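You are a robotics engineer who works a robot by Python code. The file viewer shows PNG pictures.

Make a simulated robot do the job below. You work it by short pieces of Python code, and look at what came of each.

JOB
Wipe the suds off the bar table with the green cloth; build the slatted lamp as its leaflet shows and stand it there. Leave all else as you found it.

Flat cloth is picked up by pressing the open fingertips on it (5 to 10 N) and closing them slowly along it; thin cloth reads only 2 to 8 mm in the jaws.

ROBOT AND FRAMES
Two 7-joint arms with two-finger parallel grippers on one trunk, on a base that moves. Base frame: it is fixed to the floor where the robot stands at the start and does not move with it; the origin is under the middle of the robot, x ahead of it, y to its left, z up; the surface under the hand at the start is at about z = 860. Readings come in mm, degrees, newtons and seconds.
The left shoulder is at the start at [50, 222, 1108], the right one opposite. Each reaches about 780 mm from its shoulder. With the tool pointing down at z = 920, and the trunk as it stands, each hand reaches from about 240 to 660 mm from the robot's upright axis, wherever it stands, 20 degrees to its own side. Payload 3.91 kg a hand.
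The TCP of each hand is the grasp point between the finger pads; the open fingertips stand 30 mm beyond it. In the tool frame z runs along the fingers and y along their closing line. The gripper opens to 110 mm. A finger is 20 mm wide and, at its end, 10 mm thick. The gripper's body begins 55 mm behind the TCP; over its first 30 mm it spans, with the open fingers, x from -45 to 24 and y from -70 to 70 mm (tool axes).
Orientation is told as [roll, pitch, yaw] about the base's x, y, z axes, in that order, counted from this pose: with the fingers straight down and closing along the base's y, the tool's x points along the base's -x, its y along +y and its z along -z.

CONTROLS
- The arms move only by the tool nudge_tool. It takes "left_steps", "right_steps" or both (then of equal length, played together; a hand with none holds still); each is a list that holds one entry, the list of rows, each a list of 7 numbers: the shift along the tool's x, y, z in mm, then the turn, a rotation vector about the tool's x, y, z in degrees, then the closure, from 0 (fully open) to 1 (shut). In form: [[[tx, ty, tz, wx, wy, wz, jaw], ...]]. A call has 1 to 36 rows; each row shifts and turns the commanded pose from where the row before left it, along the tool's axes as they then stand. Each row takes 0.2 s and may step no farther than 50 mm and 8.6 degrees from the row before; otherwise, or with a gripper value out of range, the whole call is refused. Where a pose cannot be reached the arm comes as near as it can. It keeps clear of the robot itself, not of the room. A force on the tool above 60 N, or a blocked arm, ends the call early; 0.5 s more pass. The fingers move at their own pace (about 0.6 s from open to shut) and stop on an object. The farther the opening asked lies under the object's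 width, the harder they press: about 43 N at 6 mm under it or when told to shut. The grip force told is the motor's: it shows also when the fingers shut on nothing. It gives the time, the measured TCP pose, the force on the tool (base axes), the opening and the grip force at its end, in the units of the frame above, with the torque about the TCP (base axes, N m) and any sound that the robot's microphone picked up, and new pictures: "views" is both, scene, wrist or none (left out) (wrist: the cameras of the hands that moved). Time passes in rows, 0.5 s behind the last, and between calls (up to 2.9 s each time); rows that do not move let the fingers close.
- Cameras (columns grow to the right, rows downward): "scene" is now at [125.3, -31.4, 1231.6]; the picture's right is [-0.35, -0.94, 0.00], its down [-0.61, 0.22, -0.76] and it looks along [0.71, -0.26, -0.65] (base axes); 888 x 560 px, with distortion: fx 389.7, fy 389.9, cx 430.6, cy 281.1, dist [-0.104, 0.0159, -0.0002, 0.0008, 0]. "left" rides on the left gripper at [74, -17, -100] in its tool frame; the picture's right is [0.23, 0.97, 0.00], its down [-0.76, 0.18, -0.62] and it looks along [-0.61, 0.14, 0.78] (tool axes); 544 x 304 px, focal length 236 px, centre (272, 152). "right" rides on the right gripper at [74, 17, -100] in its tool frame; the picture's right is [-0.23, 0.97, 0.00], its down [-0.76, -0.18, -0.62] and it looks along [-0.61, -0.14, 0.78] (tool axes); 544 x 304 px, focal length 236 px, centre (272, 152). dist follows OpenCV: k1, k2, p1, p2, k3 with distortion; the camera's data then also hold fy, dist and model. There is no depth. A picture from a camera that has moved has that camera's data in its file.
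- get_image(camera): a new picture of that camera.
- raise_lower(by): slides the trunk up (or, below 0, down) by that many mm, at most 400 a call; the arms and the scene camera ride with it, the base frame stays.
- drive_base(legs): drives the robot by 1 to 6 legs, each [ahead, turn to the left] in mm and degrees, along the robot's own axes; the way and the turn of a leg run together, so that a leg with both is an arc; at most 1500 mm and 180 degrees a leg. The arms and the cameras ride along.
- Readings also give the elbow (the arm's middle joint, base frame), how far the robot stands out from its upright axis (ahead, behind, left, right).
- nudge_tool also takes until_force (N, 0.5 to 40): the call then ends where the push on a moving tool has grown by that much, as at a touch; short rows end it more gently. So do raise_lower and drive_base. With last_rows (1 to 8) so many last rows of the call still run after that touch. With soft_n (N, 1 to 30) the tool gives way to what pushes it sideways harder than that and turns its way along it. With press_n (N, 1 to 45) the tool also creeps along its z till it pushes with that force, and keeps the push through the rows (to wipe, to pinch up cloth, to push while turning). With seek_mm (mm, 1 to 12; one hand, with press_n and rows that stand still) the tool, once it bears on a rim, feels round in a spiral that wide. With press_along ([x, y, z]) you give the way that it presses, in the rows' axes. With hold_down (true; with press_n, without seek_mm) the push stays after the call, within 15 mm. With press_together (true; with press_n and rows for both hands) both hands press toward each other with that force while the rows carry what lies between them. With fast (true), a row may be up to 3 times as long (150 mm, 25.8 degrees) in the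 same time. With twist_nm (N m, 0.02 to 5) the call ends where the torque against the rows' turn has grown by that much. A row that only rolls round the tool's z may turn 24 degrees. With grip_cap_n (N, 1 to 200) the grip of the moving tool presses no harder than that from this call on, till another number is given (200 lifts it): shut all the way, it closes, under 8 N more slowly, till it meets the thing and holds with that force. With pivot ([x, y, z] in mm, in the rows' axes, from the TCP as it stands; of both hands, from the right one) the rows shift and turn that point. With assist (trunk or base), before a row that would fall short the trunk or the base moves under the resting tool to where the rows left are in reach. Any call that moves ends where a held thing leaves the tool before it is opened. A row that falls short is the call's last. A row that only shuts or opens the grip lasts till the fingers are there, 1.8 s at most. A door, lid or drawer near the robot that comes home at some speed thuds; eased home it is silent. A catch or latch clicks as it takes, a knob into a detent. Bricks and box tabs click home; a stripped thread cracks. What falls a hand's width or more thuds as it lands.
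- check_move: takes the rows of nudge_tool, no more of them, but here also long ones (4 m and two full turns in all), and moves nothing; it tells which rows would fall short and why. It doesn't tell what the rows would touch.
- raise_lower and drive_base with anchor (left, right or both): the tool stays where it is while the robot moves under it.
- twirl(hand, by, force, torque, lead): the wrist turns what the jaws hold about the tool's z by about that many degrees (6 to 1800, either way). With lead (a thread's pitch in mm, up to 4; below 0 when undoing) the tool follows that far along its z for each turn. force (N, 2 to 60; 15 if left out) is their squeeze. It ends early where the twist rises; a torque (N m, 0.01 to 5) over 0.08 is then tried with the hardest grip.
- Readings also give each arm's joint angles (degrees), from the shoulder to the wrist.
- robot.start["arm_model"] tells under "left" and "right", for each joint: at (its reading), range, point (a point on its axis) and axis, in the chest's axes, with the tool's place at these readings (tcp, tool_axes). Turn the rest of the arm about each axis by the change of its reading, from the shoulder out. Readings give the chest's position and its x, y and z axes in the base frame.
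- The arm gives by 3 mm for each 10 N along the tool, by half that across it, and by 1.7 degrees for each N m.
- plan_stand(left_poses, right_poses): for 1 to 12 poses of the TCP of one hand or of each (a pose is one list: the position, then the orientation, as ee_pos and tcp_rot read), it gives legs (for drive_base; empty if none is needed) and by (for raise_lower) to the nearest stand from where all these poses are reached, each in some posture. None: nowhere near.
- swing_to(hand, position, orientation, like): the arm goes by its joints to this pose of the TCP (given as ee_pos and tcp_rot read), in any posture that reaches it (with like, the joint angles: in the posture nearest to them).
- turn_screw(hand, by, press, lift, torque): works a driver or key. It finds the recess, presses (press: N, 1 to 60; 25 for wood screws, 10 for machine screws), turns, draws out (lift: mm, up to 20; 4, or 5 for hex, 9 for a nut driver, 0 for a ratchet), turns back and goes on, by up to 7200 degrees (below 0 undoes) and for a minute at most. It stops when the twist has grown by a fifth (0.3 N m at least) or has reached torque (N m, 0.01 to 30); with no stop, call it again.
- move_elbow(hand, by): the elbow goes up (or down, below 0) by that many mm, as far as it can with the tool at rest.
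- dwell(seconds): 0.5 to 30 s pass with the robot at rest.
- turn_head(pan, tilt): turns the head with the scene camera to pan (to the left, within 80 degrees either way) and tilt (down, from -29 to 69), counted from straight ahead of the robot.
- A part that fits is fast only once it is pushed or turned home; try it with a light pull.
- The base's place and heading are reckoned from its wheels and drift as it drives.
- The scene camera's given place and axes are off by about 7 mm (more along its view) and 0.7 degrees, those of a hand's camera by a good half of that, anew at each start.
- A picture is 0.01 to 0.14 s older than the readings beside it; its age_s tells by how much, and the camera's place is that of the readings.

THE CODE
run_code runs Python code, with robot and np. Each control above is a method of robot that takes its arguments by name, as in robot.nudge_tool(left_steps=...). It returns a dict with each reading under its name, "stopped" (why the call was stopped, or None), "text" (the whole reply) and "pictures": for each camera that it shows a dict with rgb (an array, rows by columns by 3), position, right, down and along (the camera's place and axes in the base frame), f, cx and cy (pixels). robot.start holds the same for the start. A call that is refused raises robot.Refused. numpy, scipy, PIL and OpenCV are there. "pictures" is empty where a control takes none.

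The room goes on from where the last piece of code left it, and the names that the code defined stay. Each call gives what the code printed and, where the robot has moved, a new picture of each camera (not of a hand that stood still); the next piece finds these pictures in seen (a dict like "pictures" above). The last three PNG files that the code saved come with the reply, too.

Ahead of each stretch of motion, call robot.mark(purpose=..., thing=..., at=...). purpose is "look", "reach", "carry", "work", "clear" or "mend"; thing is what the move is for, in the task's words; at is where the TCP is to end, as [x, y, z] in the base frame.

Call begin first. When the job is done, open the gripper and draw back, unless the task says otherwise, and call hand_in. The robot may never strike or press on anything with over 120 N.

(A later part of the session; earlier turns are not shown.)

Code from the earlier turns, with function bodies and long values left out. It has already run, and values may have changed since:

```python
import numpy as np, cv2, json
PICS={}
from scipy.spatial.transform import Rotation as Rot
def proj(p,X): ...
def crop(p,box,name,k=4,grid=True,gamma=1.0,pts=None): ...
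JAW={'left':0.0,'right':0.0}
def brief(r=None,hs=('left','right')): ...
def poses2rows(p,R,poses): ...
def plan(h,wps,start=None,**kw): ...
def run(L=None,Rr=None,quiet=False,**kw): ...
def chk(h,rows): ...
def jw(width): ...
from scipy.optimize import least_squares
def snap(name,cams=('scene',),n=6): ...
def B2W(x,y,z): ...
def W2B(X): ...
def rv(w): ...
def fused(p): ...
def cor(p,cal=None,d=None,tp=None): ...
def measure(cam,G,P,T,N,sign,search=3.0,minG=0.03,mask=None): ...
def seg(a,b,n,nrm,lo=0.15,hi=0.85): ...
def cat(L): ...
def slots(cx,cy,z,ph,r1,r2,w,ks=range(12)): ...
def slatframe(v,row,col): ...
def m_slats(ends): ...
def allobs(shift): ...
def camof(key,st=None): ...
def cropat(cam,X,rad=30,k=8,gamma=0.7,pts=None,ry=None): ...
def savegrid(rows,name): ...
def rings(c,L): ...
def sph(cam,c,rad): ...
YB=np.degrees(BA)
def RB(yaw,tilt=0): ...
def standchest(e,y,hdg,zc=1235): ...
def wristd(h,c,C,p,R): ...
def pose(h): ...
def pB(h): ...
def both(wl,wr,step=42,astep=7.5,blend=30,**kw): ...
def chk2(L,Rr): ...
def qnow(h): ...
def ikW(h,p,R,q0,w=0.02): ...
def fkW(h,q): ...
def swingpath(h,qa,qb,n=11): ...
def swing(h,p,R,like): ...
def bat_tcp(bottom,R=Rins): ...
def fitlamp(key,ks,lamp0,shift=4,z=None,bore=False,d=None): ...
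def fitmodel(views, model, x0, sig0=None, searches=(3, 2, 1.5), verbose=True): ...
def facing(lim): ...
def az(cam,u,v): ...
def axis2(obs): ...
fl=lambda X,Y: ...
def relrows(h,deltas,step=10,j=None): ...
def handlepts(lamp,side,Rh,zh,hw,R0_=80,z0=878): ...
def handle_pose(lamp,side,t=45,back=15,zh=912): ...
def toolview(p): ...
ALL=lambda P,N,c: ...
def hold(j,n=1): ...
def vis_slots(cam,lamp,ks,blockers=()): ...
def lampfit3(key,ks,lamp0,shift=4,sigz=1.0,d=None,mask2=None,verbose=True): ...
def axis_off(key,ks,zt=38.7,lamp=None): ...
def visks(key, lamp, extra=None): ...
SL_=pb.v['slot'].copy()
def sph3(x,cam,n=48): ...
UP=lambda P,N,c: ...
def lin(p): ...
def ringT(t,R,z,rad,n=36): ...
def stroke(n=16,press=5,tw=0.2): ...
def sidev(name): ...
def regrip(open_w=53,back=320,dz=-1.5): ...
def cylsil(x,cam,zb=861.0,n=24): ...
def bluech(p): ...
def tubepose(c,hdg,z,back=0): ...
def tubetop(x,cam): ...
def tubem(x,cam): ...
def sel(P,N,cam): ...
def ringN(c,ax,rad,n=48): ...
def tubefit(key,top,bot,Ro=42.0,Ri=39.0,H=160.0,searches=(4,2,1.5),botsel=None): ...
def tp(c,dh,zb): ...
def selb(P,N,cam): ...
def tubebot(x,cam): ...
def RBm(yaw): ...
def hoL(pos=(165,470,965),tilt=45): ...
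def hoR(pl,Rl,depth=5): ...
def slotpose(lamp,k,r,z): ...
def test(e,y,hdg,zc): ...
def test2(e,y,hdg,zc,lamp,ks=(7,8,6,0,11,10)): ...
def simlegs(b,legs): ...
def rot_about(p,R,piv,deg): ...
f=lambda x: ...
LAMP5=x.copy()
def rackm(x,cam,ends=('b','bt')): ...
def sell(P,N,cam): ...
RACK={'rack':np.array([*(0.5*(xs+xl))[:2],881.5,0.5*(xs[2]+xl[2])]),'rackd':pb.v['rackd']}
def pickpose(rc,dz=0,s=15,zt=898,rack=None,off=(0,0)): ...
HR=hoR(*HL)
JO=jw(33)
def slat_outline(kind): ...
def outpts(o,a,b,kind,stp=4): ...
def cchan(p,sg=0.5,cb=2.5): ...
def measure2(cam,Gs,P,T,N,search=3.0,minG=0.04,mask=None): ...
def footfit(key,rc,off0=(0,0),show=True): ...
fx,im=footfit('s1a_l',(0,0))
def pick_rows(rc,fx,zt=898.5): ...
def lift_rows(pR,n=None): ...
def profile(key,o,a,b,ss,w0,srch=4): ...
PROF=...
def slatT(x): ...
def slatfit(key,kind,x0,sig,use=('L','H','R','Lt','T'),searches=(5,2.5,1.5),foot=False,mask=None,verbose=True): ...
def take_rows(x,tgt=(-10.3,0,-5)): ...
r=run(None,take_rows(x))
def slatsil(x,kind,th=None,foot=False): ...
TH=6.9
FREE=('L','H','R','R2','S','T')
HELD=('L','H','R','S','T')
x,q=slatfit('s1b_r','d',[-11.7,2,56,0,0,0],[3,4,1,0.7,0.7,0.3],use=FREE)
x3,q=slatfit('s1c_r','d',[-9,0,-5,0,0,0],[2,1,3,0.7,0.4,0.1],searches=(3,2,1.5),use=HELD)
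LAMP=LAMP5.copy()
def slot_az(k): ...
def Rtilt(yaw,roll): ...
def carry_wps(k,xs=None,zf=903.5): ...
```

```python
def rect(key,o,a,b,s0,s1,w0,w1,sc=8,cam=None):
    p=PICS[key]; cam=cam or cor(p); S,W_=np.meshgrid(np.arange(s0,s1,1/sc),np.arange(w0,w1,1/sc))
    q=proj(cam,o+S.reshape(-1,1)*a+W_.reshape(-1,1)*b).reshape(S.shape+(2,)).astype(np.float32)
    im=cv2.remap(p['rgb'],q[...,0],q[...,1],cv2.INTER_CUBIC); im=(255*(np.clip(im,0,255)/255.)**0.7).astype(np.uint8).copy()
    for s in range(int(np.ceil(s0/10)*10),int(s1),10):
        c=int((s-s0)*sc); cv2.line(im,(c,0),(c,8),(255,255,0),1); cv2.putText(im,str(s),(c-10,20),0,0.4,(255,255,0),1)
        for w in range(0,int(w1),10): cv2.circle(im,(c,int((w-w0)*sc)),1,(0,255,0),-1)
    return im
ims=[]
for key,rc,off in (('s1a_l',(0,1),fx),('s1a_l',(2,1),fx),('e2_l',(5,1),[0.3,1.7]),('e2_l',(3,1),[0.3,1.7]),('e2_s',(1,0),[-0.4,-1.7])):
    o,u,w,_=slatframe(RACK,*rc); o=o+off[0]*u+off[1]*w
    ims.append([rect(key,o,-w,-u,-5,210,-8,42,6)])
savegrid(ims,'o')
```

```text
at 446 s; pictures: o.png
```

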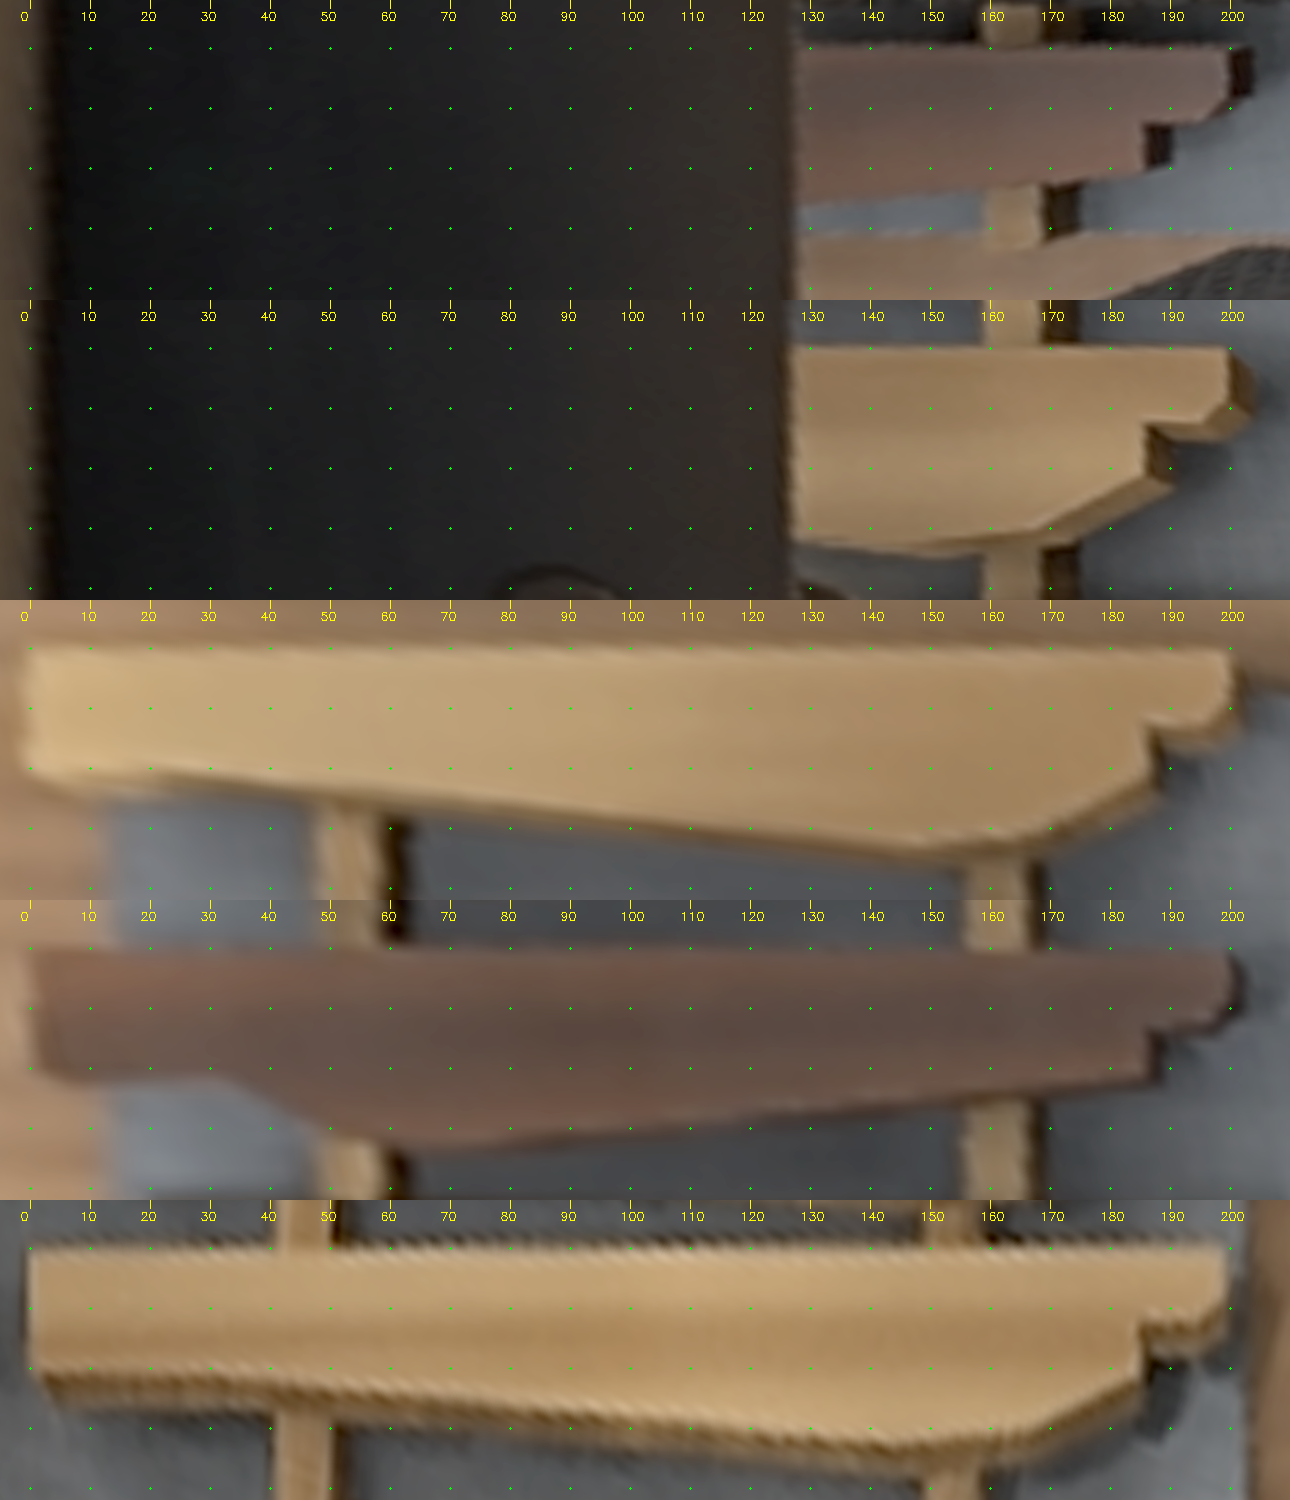

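```python
PROF={'d':np.array([(0,20),(30,20),(50,29.5),(72,32),(186,20)],float),'l':np.array([(0,20),(30,20),(146,32),(167,29.5),(186,20)],float)}
def slat_outline(kind): return np.vstack([[(0,0)],PROF[kind],[(186,12.7),(196,12.7),(200,8.6),(200,0)]])
x,q=slatfit('s1b_r','d',[-11.7,2,56,0,0,0],[3,4,1,0.7,0.7,0.3],use=FREE)
x2,q=slatfit('s1c_r','d',[-9,0,-5,0,0,0],[2,1,1,0.7,0.4,0.1],searches=(3,2,1.5),use=('L','H','R','S'))
x3,q=slatfit('s1c_r','d',[-9,0,-5,0,0,0],[2,1,3,0.7,0.4,0.1],searches=(3,2,1.5),use=HELD)
a=crop(PICS['s1c_r'],(235,15,315,175),'o',7,gamma=0.8,pts=q)
def slot_target(k,xs,zf,lamp=None):
    # tool pose that puts the slat (in-hand pose xs) upright with its foot centre over slot k at height zf
    lamp=LAMP if lamp is None else lamp; a=np.radians(lamp[3]+30*k); u=np.array([np.cos(a),np.sin(a),0]); o,sa,b,c=slatT(xs)
    Ms=np.stack([b,c,-sa],1); Mw=np.stack([u,np.cross([0,0,-1.],u),[0,0,-1.]],1); R=Mw@Ms.T
    return np.array([lamp[0],lamp[1],zf])+60.75*u-R@(o+10*b),R
def carry_poses(k,xs,zf=903.5,zc=1130):
    p0,R0=pose('right'); c=W2B(LAMP[:3]); pts,yaw,az1=carry_wps(k); pe,Re=slot_target(k,xs,zf); b0=W2B(p0)
    way=[b0,np.array([b0[0]-4,b0[1]-48,b0[2]+32]),np.array([c[0]+30,c[1]+150,zc])]+[np.array([*q,zc]) for q in pts]
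    if len(pts)==1 and k in (2,3): way=way[:2]+way[3:]
    e=W2B(pe); way[-1]=np.array([*way[-1][:2],zc-(0 if k in(2,3,8,9) else 8)]); way+=[np.array([c[0]+80*np.cos(np.radians(az1)),c[1]+80*np.sin(np.radians(az1)),e[2]+(22 if k in(2,3,8,9) else 12)]),e]
    way=np.array(way); d=np.linalg.norm(np.diff(way,axis=0),axis=1); S=np.r_[0,np.cumsum(d)]
    s1,sA=S[1],S[-3]; sR=min(sA,S[1]+95)
    ss=np.linspace(0,S[-1],600); Pw=np.stack([np.interp(ss,S,way[:,i]) for i in range(3)],1)
    from scipy.ndimage import gaussian_filter1d
    ext=np.vstack([2*Pw[0]-Pw[:0:-1],Pw,2*Pw[-1]-Pw[-2::-1]]); Pw=gaussian_filter1d(ext,10/(S[-1]/600),axis=0)[599:1199]
    roll=np.interp(ss,[0,s1,sR],[45,30,0]); yw=np.interp(ss,[s1,sA+6],[0,yaw])
    dR=RB(yaw).T@Re; fr=np.interp(ss,[sR*0.5,sA],[0,1]); rvd=Rot.from_matrix(dR).as_rotvec(); rv0=Rot.from_matrix(Rtilt(0,45).T@R0).as_rotvec(); f0=np.interp(ss,[0,s1],[1,0])
    Rs=[Rtilt(y_,r_)@Rot.from_rotvec(f*rvd+g*rv0).as_matrix() for y_,r_,f,g in zip(yw,roll,fr,f0)]
    da=np.array([np.degrees(Rot.from_matrix(A.T@B_).magnitude()) for A,B_ in zip(Rs[:-1],Rs[1:])]); dp=np.linalg.norm(np.diff(Pw,axis=0),axis=1)
    vmax=np.interp(ss[1:],[0,25,S[-3]-10,S[-2],S[-1]],[18,38,38,20,9]); T=np.r_[0,np.cumsum(np.maximum(dp/vmax,da/7.9))]; N=int(np.ceil(T[-1]))
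    idx=np.interp(np.arange(1,N+1)/N*T[-1],T,np.arange(600)).round().astype(int)
    return [(B2W(*Pw[i]),Rs[i],1.0) for i in idx],(p0,R0)
def clearance(P,xs,kind,filled,skip=None):
    o,a,b,c=slatT(xs); pts=outpts(o,a,b,kind,8); obs=[]
    for k_,kd in filled.items():
        an=np.radians(LAMP[3]+30*k_); u=np.array([np.cos(an),np.sin(an),0]); obs.append(outpts(np.array([LAMP[0],LAMP[1],873.])+50.7*u,np.array([0,0,1.]),u,kd,4))
    obs+=[handlepts(LAMP,s_,119,912,38) for s_ in (1,-1)]+[rings(LAMP,[(42,z) for z in range(895,1056,10)])]
    obs=np.vstack(obs); from scipy.spatial import cKDTree; kd=cKDTree(obs); out=[]
    for (p,R,_),(p2,R2,_) in zip(P[:-1],P[1:]):
        for t in (0.5,1):
            W_=(1-t)*(p+pts@R.T)+t*(p2+pts@R2.T); rad=np.linalg.norm(W_[:,:2]-LAMP[:2],axis=1)
            out.append((kd.query(W_)[0].min(),(W_[:,2]-np.where(rad<92,895.2,882)).min()))
    return np.array(out)
FILLED={}
XS=x2.copy()
P,st=carry_poses(4,XS); Rr=poses2rows(*st,P); print(len(Rr),chk('right',Rr)); print(clearance(P,XS,'d',FILLED).min(0))
print([W2B(p).round(0).tolist() for p,_,_ in P])
```

```text
s1b_r slat [-11.67, 2.86, 55.96, 0.33, -0.01, -1.67] {'L': (27, 0.0), 'H': (3, -0.02), 'R': (23, 0.12), 'R2': (14, -0.24), 'S': (4, 0.16), 'T': (3, 0.18)}
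s1c_r slat [-7.63, 0.2, -7.9, -0.05, 0.05, -0.09] {'L': (27, -0.11), 'H': (3, 0.08), 'R': (24, -0.16), 'S': (4, -0.01)}
s1c_r slat [-10.01, -0.52, -3.43, 0.54, -0.14, -0.35] {'L': (27, -0.12), 'H': (3, 0.09), 'R': (24, -0.23), 'S': (4, 0.2), 'T': (3, 0.33)}
15 every row is in reach
[9.7 8.3]
[[160.0, 311.0, 1095.0], [158.0, 287.0, 1110.0], [155.0, 271.0, 1118.0], [151.0, 257.0, 1123.0], [147.0, 244.0, 1128.0], [136.0, 235.0, 1130.0], [123.0, 228.0, 1130.0], [109.0, 221.0, 1130.0], [91.0, 213.0, 1129.0], [72.0, 205.0, 1126.0], [57.0, 196.0, 1122.0], [63.0, 177.0, 1115.0], [74.0, 159.0, 1107.0], [81.0, 147.0, 1101.0], [86.0, 139.0, 1096.0]]
at 446 s; pictures: scene, o.png
```

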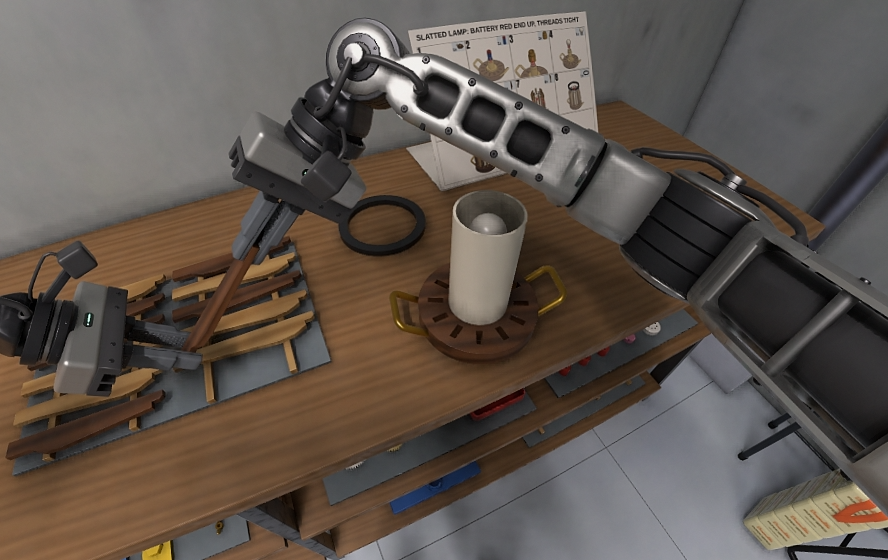

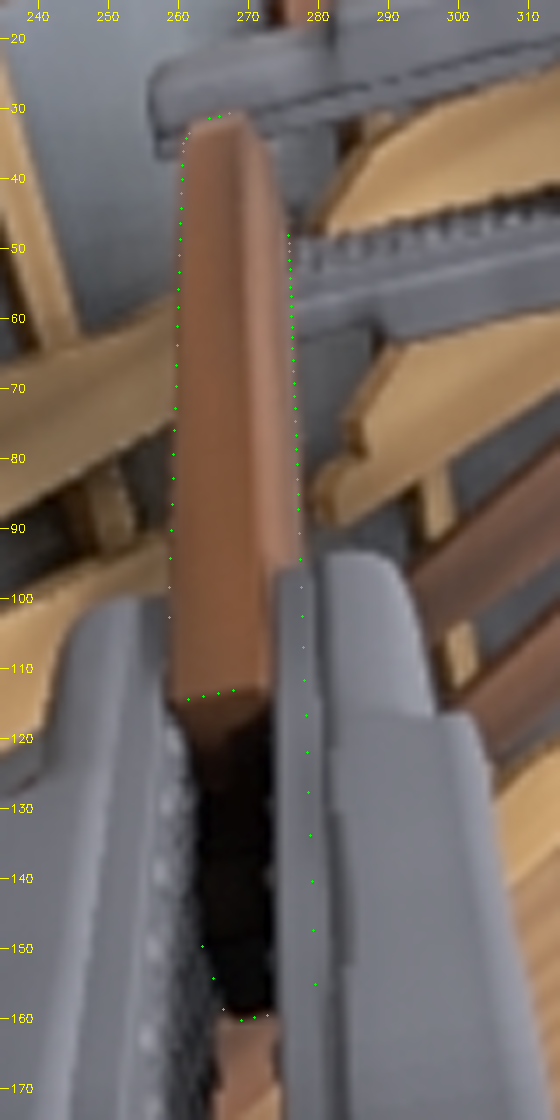

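```python
XS=np.array([-9.2,-0.3,-5,0.35,-0.1,-0.2])
RACK['rack'][:2]+=(slatframe(RACK,0,0)[1]*fx[0]+slatframe(RACK,0,0)[2]*fx[1])[:2]
def left_next(rc,n):
    p0,R0=pose('left'); JAW['left']=JO
    if rc is None: wl=[(p0-45*R0[:,2],R0,JO,18)]
    else:
        p,R=pickpose(rc,42); wl=[(p0-22*R0[:,2],R0,JO,14),(p+[0,0,14],R,JO),(p,R,JO,15)]
    m=len(plan('left',wl,blend=15)); return plan('left',wl,blend=15,n=max(m,min(n,m+4)))
def deliver(k,kind,nxt,xs,zf=905,dry=False):
    P,st=carry_poses(k,xs,zf); Rr=poses2rows(*st,P); L=left_next(nxt,len(Rr)); cl_=clearance(P,xs,kind,FILLED)
    c1=robot.check_move(right_steps=[Rr[:36]])['text']; c2=chk('left',L); print(len(Rr),c1,'|',c2,'| clear',cl_.min(0).round(1))
    if dry or not(c1.startswith('every') and c2.startswith('every')) or cl_[:,0].min()<6.5: return None
    robot.mark(purpose='carry',thing=('dark' if kind=='d' else 'light')+' slat',at=[float(v) for v in slot_target(k,xs,875)[0]])
    return run(hold(JO,1)+L,hold(1.0,1)+Rr)
r=deliver(4,'d',(0,1),XS,906); print(pB('right'),pB('left')); snap('s1d',('scene','left','right'),n=8)
cr=cor(PICS['s1d_r']); a=crop(PICS['s1d_r'],(190,0,350,125),'o',8,gamma=0.7,pts=proj(cr,slots(*LAMP,*SL_)[0]))
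```

```text
15 every row is in reach | every row is in reach | clear [ 9.7 10.8]
t 449.9 stopped None base [277.7, 216.8, -44.0] chest z 1215.1
  left [816.7, 419.8, 940.7] [0.0, 0.0, 70.2] F [0.9, 0.2, 0.0] M [0.03, -0.01, -0.02] w 32.8 0.0 q [52.6, 108.0, -79.8, 110.9, -88.5, 62.3, -62.3] el [630.4, 592.5, 1264.7]
  right [558.4, -94.5, 1099.9] [-0.1, -0.3, -77.4] F [0.0, -0.6, -0.9] M [-0.03, -0.02, 0.01] w 7.0 43.9 q [96.1, 20.0, -83.7, 95.9, -83.6, 97.9, -70.1] el [306.1, -232.8, 1247.5]
  >> left joints allow a turn about the tool's z of: [110.0, -230.0]
  >> right joints allow a turn about the tool's z of: [270.0, -100.0]
  >> stops so far: 2
([84.8, 139.2, 1100.1], [-0.09, -0.28, -58.18]) ([161.5, 709.3, 940.5], [0.08, 0.0, 89.31])
at 450 s; pictures: scene, right, left, o.png
```

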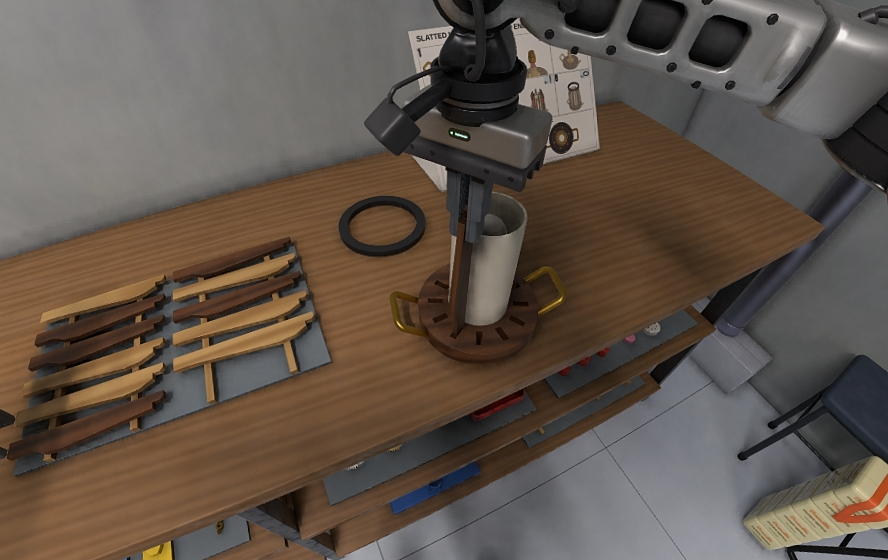

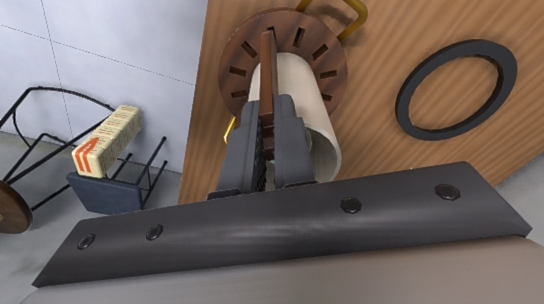

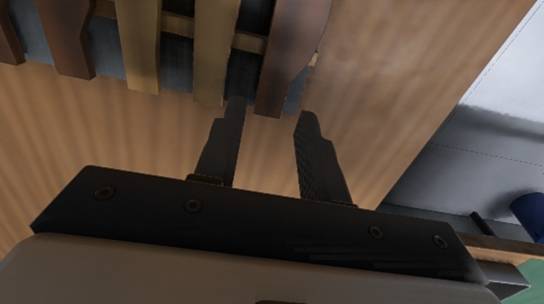

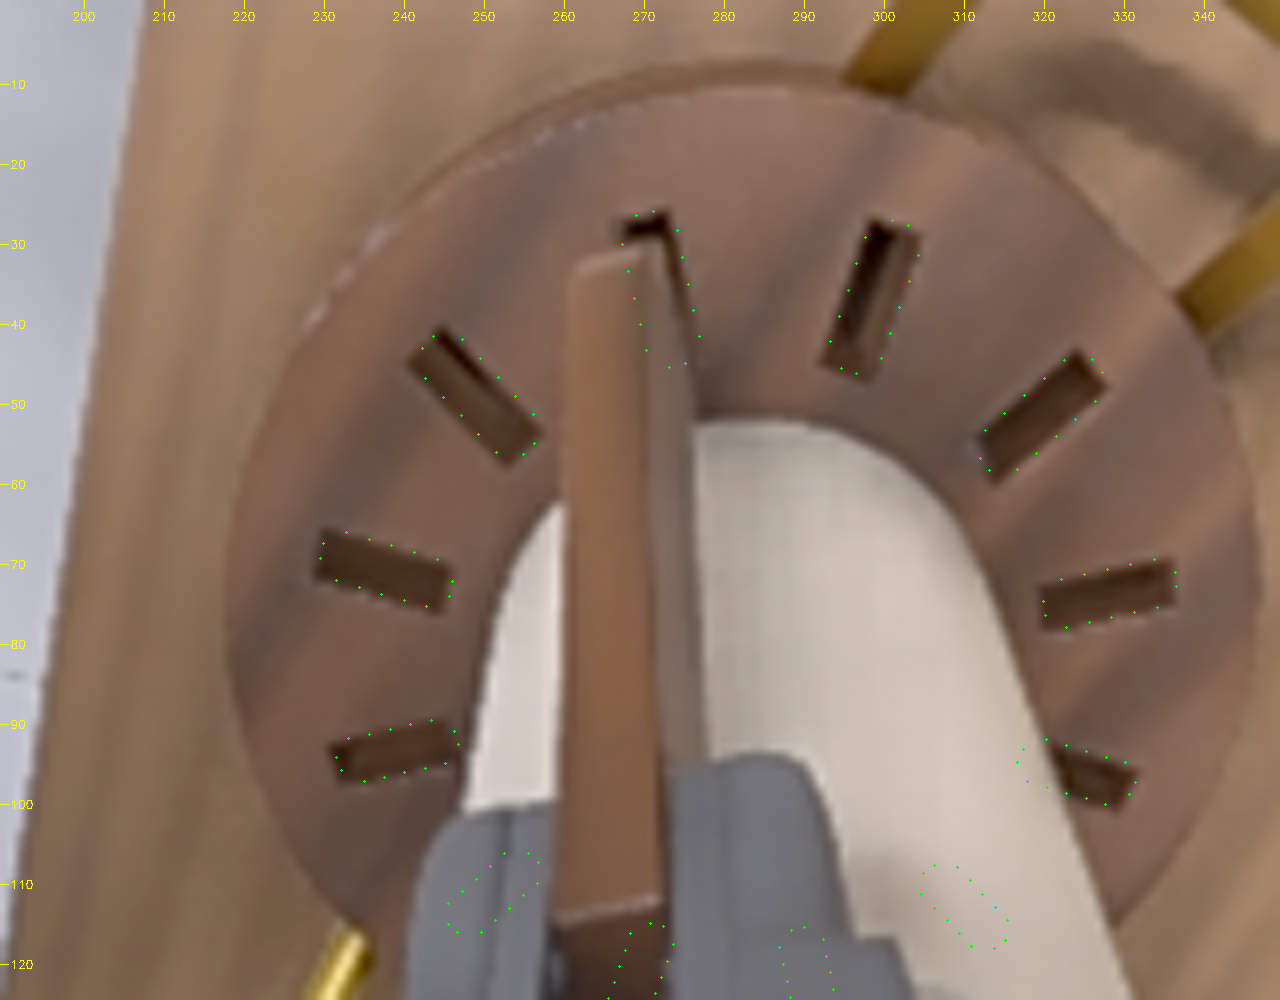

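```python
def occl(key,xs,kind,filled,lamp=None,grow=2):
    lamp=LAMP if lamp is None else lamp; p=PICS[key]; cam=cor(p); H,W=p['rgb'].shape[:2]; m=np.zeros((H,W),np.uint8); t,R=fused(PICS[key[:-1]+'r'])
    hull=lambda P:cv2.fillConvexPoly(m,cv2.convexHull((proj(cam,P)*8).astype(np.int32)),1,shift=3)
    hull(rings(lamp,[(42,895.2),(42,1055)]))
    def addslat(o,a,b,c,kd):
        Pf=np.vstack([PROF[kd],[(200,13)]])
        for (s0,w0),(s1,w1) in zip(Pf[:-1],Pf[1:]): hull(np.array([o+max(s,smin)*a+w*b+tt*c for s,w in ((s0,0),(s0,w0),(s1,0),(s1,w1)) for tt in (-3.6,3.6)]))
    smin=0
    if xs is not None: o,a,b,c=slatT(xs); addslat(t+R@o,R@a,R@b,R@c,kind)
    smin=22
    for k_,kd in filled.items():
        an=np.radians(lamp[3]+30*k_); u=np.array([np.cos(an),np.sin(an),0]); addslat(np.array([lamp[0],lamp[1],873.])+50.7*u,np.array([0,0,1.]),u,np.cross(u,[0,0,1.]),kd)
    return cv2.dilate(m,np.ones((2*grow+1,2*grow+1),np.uint8))>0
def foot_off(k,xs,lamp,key):
    t,R=fused(PICS[key]); o,a,b,c=slatT(xs); f=t+R@(o+10*b); an=np.radians(lamp[3]+30*k); u=np.array([np.cos(an),np.sin(an),0]); v=np.array([-u[1],u[0],0])
    d=np.array([lamp[0],lamp[1],lamp[2]])+60.75*u-f; A=R@a; B_=R@b
    return d,u,v,np.round([d@u,d@v,d[2]],2),np.round(np.degrees([A@u,A@v,B_@v]),2)
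xs,q=slatfit('s1d_r','d',XS,[2,0.6,1,0.7,0.3,0.1],searches=(3,2,1.5),use=HELD)
m=occl('s1d_r',xs,'d',FILLED); lp=lampfit3('s1d_r',range(12),LAMP,shift=2.5,mask2=m)
print('slot-foot (radial,tangential,z), lean',foot_off(4,xs,lp,'s1d_r')[3:])
for z in (-3,-8):
    xz,_=slatfit('s1d_r','d',np.r_[XS[:2],z,XS[3:]],[2,0.6,0.1,0.7,0.3,0.1],searches=(3,2,1.5),use=HELD[:-1]); print(foot_off(4,xz,lp,'s1d_r')[3:])
t,R=fused(PICS['s1d_r']); o,a,b,c=slatT(xs); cs=cor(PICS['s1d_s'])
P=np.vstack([outpts(t+R@(o+sg*3.45*c),R@a,R@b,'d') for sg in (-1,1)])
ls=lampfit3('s1d_s',range(12),LAMP,shift=2.5,mask2=occl('s1d_s',xs,'d',FILLED))
A=crop(PICS['s1d_s'],(435,290,495,360),None,14,gamma=0.7,pts=proj(cs,np.vstack([P+(ls-lp)[:3],slots(*ls,*SL_)[0]])))
B_=crop(PICS['s1d_r'],(245,15,295,85),None,14,gamma=0.7,pts=np.vstack([q,proj(cor(PICS['s1d_r']),slots(*lp,*SL_)[0])])); savegrid([[A,B_]],'o')
```

```text
s1d_r slat [-10.99, -0.53, -2.3, 0.55, -0.2, -0.24] {'L': (27, -0.03), 'H': (3, -1.09), 'R': (24, -0.01), 'S': (4, 0.14), 'T': (3, 0.27)}
s1d_r lamp [116.98, 89.01, 895.56] -17.17 med 0.11 84
slot-foot (radial,tangential,z), lean (array([ 1.2, -0.9, -7. ]), array([-0.3,  0.1,  0.1]))
s1d_r slat [-10.69, -0.28, -3.01, 0.92, -0.16, -0.29] {'L': (27, -0.14), 'H': (3, 0.16), 'R': (24, -0.1), 'S': (4, 0.02)}
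(array([-0.4, -0.8, -7.8]), array([-0.6,  0.1,  0.2]))
s1d_r slat [-7.88, 0.58, -7.99, -0.7, 0.26, -0.21] {'L': (27, 0.04), 'H': (3, -0.08), 'R': (24, -0.01), 'S': (4, -0.03)}
(array([  2.4,  -1.3, -12.5]), array([ 1. , -0.3,  0.1]))
s1d_s lamp [117.42, 89.74, 895.44] -17.08 med 0.1 99
at 450 s; pictures: o.png
```

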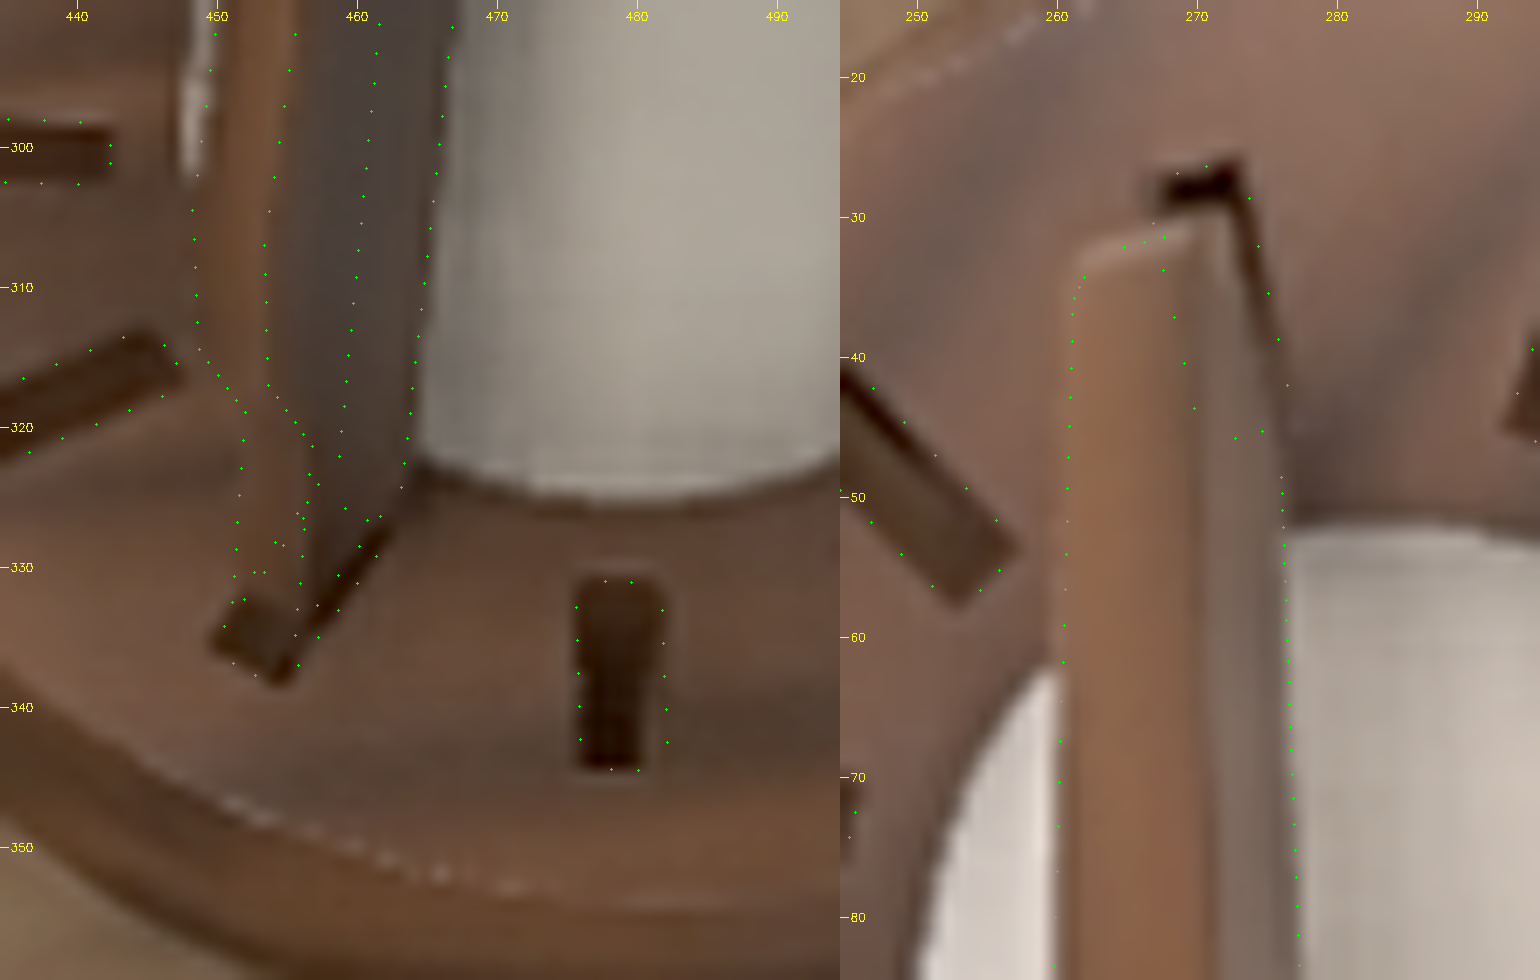

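```python
def slatsil(x,kind,th=None,foot=False):
    th=th or TH; o,a,b,c=slatT(x); X=lambda s,w,t:o+s*a+w*b+t*th/2*c; Pf=PROF[kind]; L=[]; tag=[]
    def add(nm,sg): L.append(sg); tag.extend([nm]*len(sg[0]))
    if kind=='d':
        add('L',seg(X(*Pf[3],-1),X(*Pf[4],-1),24,-c,0.02,0.9)); add('L',seg(X(*Pf[2],-1),X(*Pf[3],-1),3,-c,0.5,0.95))
        add('H',seg(X(*Pf[2],-1),X(*Pf[2],1),3,b,0.3,0.7))
    else:
        add('L',seg(X(*Pf[1],-1),X(*Pf[2],-1),16,-c,0.15,0.95)); add('L',seg(X(*Pf[2],-1),X(*Pf[3],-1),6,-c)); add('L',seg(X(*Pf[3],-1),X(*Pf[4],-1),4,-c,0.15,0.6))
        add('H',seg(X(0,20,-1),X(0,20,1),3,b,0.3,0.7))
    add('R',seg(X(0,0,1),X(108,0,1),24,c,0.05,1)); add('R2',seg(X(112,0,1),X(200,0,1),14,c,0.0,0.97))
    add('S',seg(X(*Pf[4],-1),X(*Pf[4],1),4,b,0.25,0.75))
    add('T',seg(X(200,0,-1),X(200,0,1),3,-b,0.15,0.45))
    add('F',seg(X(0,20,-1),X(0,20,1),6,b,0.45,0.8)); add('B',seg(X(0,20,1),X(0,0,1),8,c,0.1,0.6))
    return cat(L),np.array(tag)
def heldfit(key,kind,x0,sig=(2,0.6,1,0.7,0.3,0.1),use=('L','R','S','T','F','B'),searches=(3,2,1.5),verbose=True):
    p=PICS[key]; cam=toolview(p); Gs=cchan(p); G=lin(p); x=np.array(x0,float); x0=x.copy(); sig=np.array(sig,float)
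    for s in searches:
        (P,T,N),tag=slatsil(x,kind); m,n,ok,b=measure2(cam,Gs,P,T,N,s,0.04); f=np.isin(tag,('F','B'))
        m[f],n[f],ok[f],b[f]=measure(cam,G,P[f],T[f],N[f],-1,s,0.04); ok&=np.isin(tag,use)
        so=least_squares(lambda y:np.r_[((proj(cam,slatsil(y,kind)[0][0][ok])-m[ok])*n[ok]).sum(1),0.4*(y-x0)/sig],x,loss='soft_l1',f_scale=0.3); x=so.x
    res=so.fun[:ok.sum()]
    if verbose: print(key,'slat',x.round(2).tolist(),{t:(int((tag[ok]==t).sum()),round(float(np.median(res[tag[ok]==t])),2)) for t in use if (tag[ok]==t).any()})
    return x,proj(cam,slatsil(x,kind)[0][0][np.isin(tag,use)])
xs,q=heldfit('s1d_r','d',XS); print(foot_off(4,xs,lp,'s1d_r')[3:])
xz,_=heldfit('s1d_r','d',np.r_[XS[:2],-5,XS[3:]],sig=[2,0.6,0.1,0.7,0.3,0.1],use=('L','R','S','F','B')); print(foot_off(4,xz,lp,'s1d_r')[3:])
B_=crop(PICS['s1d_r'],(250,18,290,60),'o',22,gamma=0.7,pts=np.vstack([q,proj(cor(PICS['s1d_r']),slots(*lp,*SL_)[0])]))
```

```text
s1d_r slat [-11.03, -0.47, -2.25, 0.55, -0.15, -0.27] {'L': (27, -0.06), 'R': (24, -0.09), 'S': (4, 0.13), 'T': (3, 0.27), 'F': (6, -0.08), 'B': (8, 0.13)}
(array([ 1.2, -1. , -6.9]), array([-0.3,  0.1,  0.1]))
s1d_r slat [-9.59, 0.04, -5.0, 0.29, -0.01, -0.22] {'L': (27, 0.01), 'R': (24, -0.06), 'S': (4, -0.02), 'F': (6, -0.06), 'B': (8, 0.06)}
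(array([ 0.7, -1. , -9.6]), array([-0. , -0.1,  0.1]))
at 450 s; pictures: o.png
```

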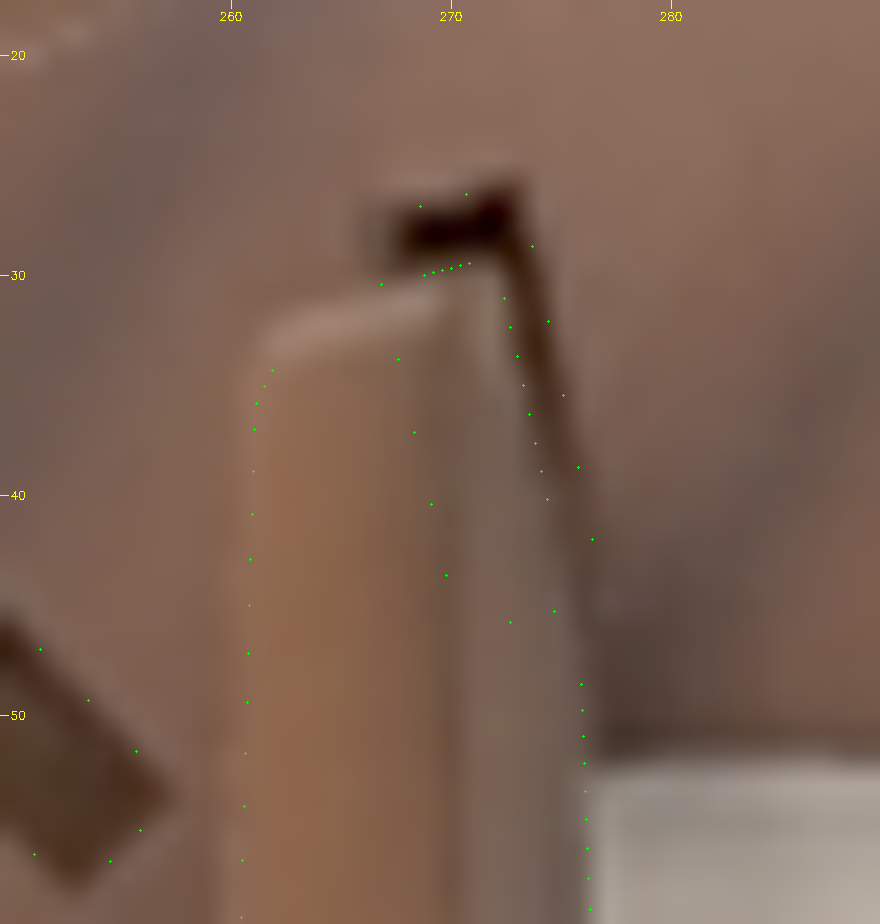

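```python
def down_rows(dxy,first=3,total=38,st=5):
    t,R=pose('right'); a=R.T@np.array([dxy[0],dxy[1],-first]); n=int(np.ceil((total-first)/st)); b=R.T@np.array([0,0,-(total-first)/n])
    return [[*map(float,a),0,0,0,1.0]]+[[*map(float,b),0,0,0,1.0]]*n
d,u,v,_,_=foot_off(4,xs,lp,'s1d_r'); z0=pose('right')[0][2]
r=run(None,down_rows(1.0*u-1.0*v),until_force=5); print(pB('right'),'sank',z0-pose('right')[0][2]); snap('s1e',('scene','right'),n=4)
A=crop(PICS['s1e_s'],(435,290,495,360),None,10,gamma=0.7); B_=crop(PICS['s1e_r'],(245,15,295,85),None,10,gamma=0.7); savegrid([[A,B_]],'o')
```

```text
t 452.2 stopped stopped in row 8 (right hand): the force on the tool changed by as much as was asked; the commanded pose now lies on the row's line, as far along as the tool got base [277.7, 216.8, -44.0] chest z 1215.1
  right [559.1, -92.8, 1067.4] [-0.1, -0.3, -77.4] F [-0.2, 0.0, 1.5] M [0.01, -0.02, -0.02] w 7.0 42.7 q [92.9, 20.2, -85.9, 97.1, -86.9, 94.9, -69.6] el [308.0, -232.6, 1230.7]
  >> right joints allow a turn about the tool's z of: [240.0, -100.0]
  >> stops so far: 2
  >> stopped in row 8 (right hand): the force on the tool changed by as much as was asked; the commanded pose now lies on the row's line, as far along as the tool got
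([85.7, 140.9, 1067.4], [-0.1, -0.28, -58.21]) sank 32.69997601612158
at 452 s; pictures: scene, right, o.png
```

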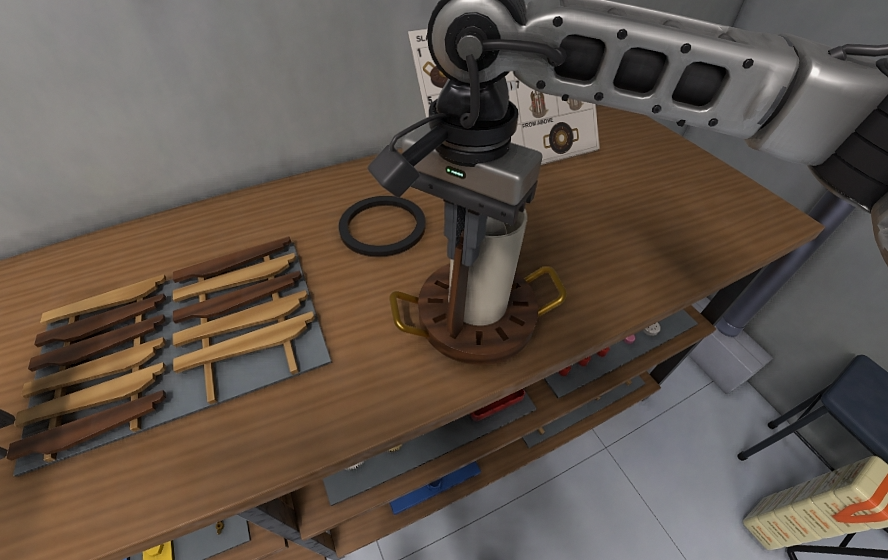

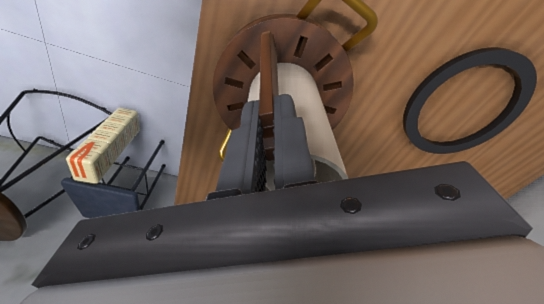

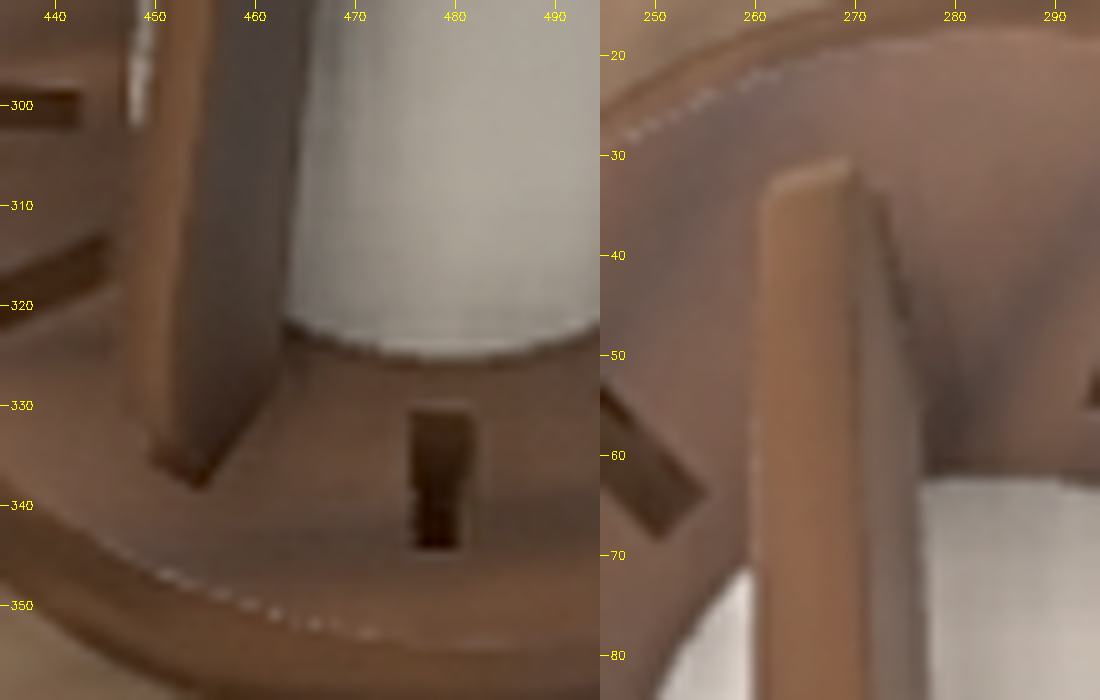

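```python
robot.mark(purpose='work',thing='dark slat (press home)',at=[float(v) for v in pose('right')[0]-[0,0,1]])
z0=pose('right')[0][2]
r=run(None,relrows('right',[(0,0,-9,1.5)]),until_force=16); print(pB('right'),'sank',z0-pose('right')[0][2]); snap('s1f',('scene','right'),n=4)
xf,_=heldfit('s1f_r','d',xs,use=('L','R','S','T','H')); xe,_=heldfit('s1e_r','d',xs,use=('L','R','S','T','H'))
for k_ in ('s1e_r','s1f_r'): lampfit3(k_,range(12),LAMP,shift=2.5,mask2=occl(k_,xs,'d',FILLED))
```

```text
t 454.1 stopped stopped in row 6 (right hand): the force on the tool changed by as much as was asked; the commanded pose now lies on the row's line, as far along as the tool got base [277.7, 216.8, -44.0] chest z 1214.9
  right [559.2, -92.4, 1067.4] [0.0, -0.4, -77.4] F [-0.5, 0.8, 1.0] M [-0.06, -0.01, -0.01] w 7.0 42.9 q [92.8, 20.2, -85.8, 97.2, -87.0, 94.9, -69.5] el [308.0, -232.6, 1230.7]
  >> right joints allow a turn about the tool's z of: [240.0, -100.0]
  >> stops so far: 2
  >> stopped in row 6 (right hand): the force on the tool changed by as much as was asked; the commanded pose now lies on the row's line, as far along as the tool got
([85.6, 141.4, 1066.8], [0.06, -0.32, -58.17]) sank 0.6002778998170015
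s1f_r slat [-11.09, -0.44, -2.19, 0.25, -0.03, -0.4] {'L': (27, -0.14), 'R': (24, -0.25), 'S': (4, 0.1), 'T': (3, 0.11), 'H': (3, 0.22)}
s1e_r slat [-11.04, -0.4, -2.28, 0.24, -0.05, -0.48] {'L': (27, -0.15), 'R': (24, -0.25), 'S': (4, 0.09), 'T': (3, 0.11), 'H': (3, 0.24)}
s1e_r lamp [117.55, 89.17, 895.76] -17.2 med 0.1 79
s1f_r lamp [117.56, 89.62, 895.27] -17.17 med 0.08 80
at 454 s; pictures: scene
```

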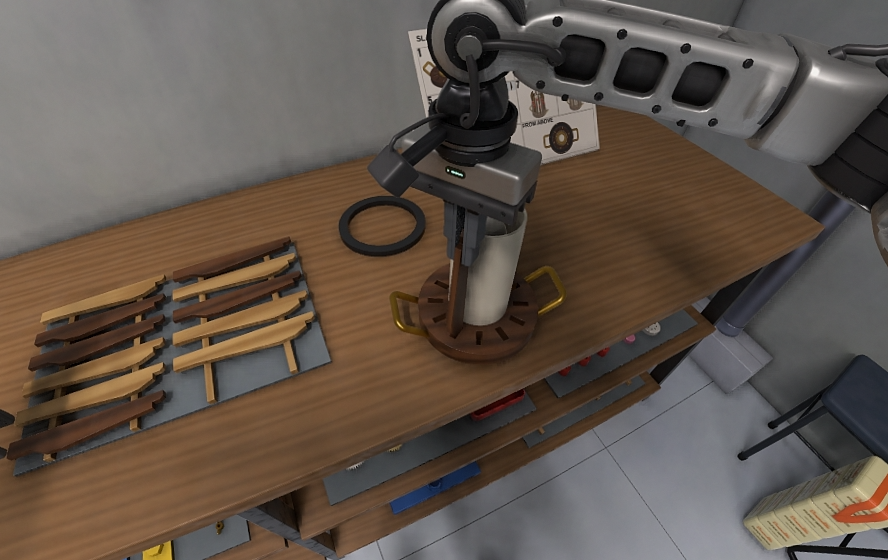

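```python
FILLED[4]='d'; LAMP[:2]=B2W(117.4,89.3,0)[:2]; LAMP[3]=-17.17; LAMP[2]=895.4
fx,im=footfit('s1d_l',(0,1)); savegrid([[im]],'o')
PW=(HR[0]-60*HR[1][:,2]+3*HR[1][:,1],HR[1])
def return_rows(k,open_w=15,target=None):
    p0,R0=pose('right'); jo=jw(open_w); yaw=carry_wps(k)[1]; b0=W2B(p0); e=W2B(PW[0])
    P=[(p0+[0,0,9],R0,jo),(p0+[0,0,28],R0,jo)]
    way=np.array([b0+[0,0,28],b0+[0,0,60],[0.45*b0[0]+0.55*e[0],0.45*b0[1]+0.55*e[1],1135],e]); d=np.linalg.norm(np.diff(way,axis=0),axis=1); S=np.r_[0,np.cumsum(d)]
    ss=np.linspace(0,S[-1],400); Pw=np.stack([np.interp(ss,S,way[:,i]) for i in range(3)],1)
    from scipy.ndimage import gaussian_filter1d
    ext=np.vstack([2*Pw[0]-Pw[:0:-1],Pw,2*Pw[-1]-Pw[-2::-1]]); Pw=gaussian_filter1d(ext,8/(S[-1]/400),axis=0)[399:799]
    yw=np.interp(ss,[S[1]-4,S[-1]-8],[yaw,0]); roll=np.interp(ss,[0.5*(S[1]+S[-1]),S[-1]],[0,45]); f0=np.interp(ss,[S[1]-4,S[2]],[1,0]); rv0=Rot.from_matrix(RB(yaw).T@R0).as_rotvec()
    Rs=[Rtilt(0,r_)@rv([0,0,-y_])@Rot.from_rotvec(g*rv0).as_matrix() for y_,r_,g in zip(yw,roll,f0)]; J=np.interp(ss,[S[1],S[-1]],[jo,jw(30)])
    da=np.array([np.degrees(Rot.from_matrix(A.T@B_).magnitude()) for A,B_ in zip(Rs[:-1],Rs[1:])]); dp=np.linalg.norm(np.diff(Pw,axis=0),axis=1)
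    vmax=np.interp(ss[1:],[0,S[1],S[-1]-30,S[-1]],[26,38,38,15]); T=np.r_[0,np.cumsum(np.maximum(dp/vmax,da/8.1))]; N=int(np.ceil(T[-1]))
    idx=np.interp(np.arange(1,N+1)/N*T[-1],T,np.arange(400)).round().astype(int)
    P+=[(B2W(*Pw[i]),Rs[i],float(J[i])) for i in idx]
    return hold(jo,2)+poses2rows(p0,R0,P)
def fetch(k,rc,fx,kind,open_w=15,dry=False):
    Rr=return_rows(k,open_w); L,pR=pick_rows(rc,fx); L=L+hold(1.0,2); L2=lift_rows(pR)
    if len(L)+len(L2)<len(Rr): L2=lift_rows(pR,n=min(len(Rr)-len(L)-1,len(L2)+5))
    L=L+L2; c1=chk('right',Rr); c2=chk('left',L); print(len(Rr),len(L),c1,'|',c2)
    if dry or not(c1.startswith('every') and c2.startswith('every')): return None
    robot.mark(purpose='reach',thing=('dark' if kind=='d' else 'light')+' slat',at=[float(v) for v in pR[0]])
    return run(L,Rr)
fetch(4,(0,1),fx,'d',dry=True)
```

```text
s1d_l (0, 1) foot off [0.4 2.1 0.7] n 24 10 10 med 0.34
16 17 every row is in reach | every row is in reach
at 454 s; pictures: scene, o.png
```

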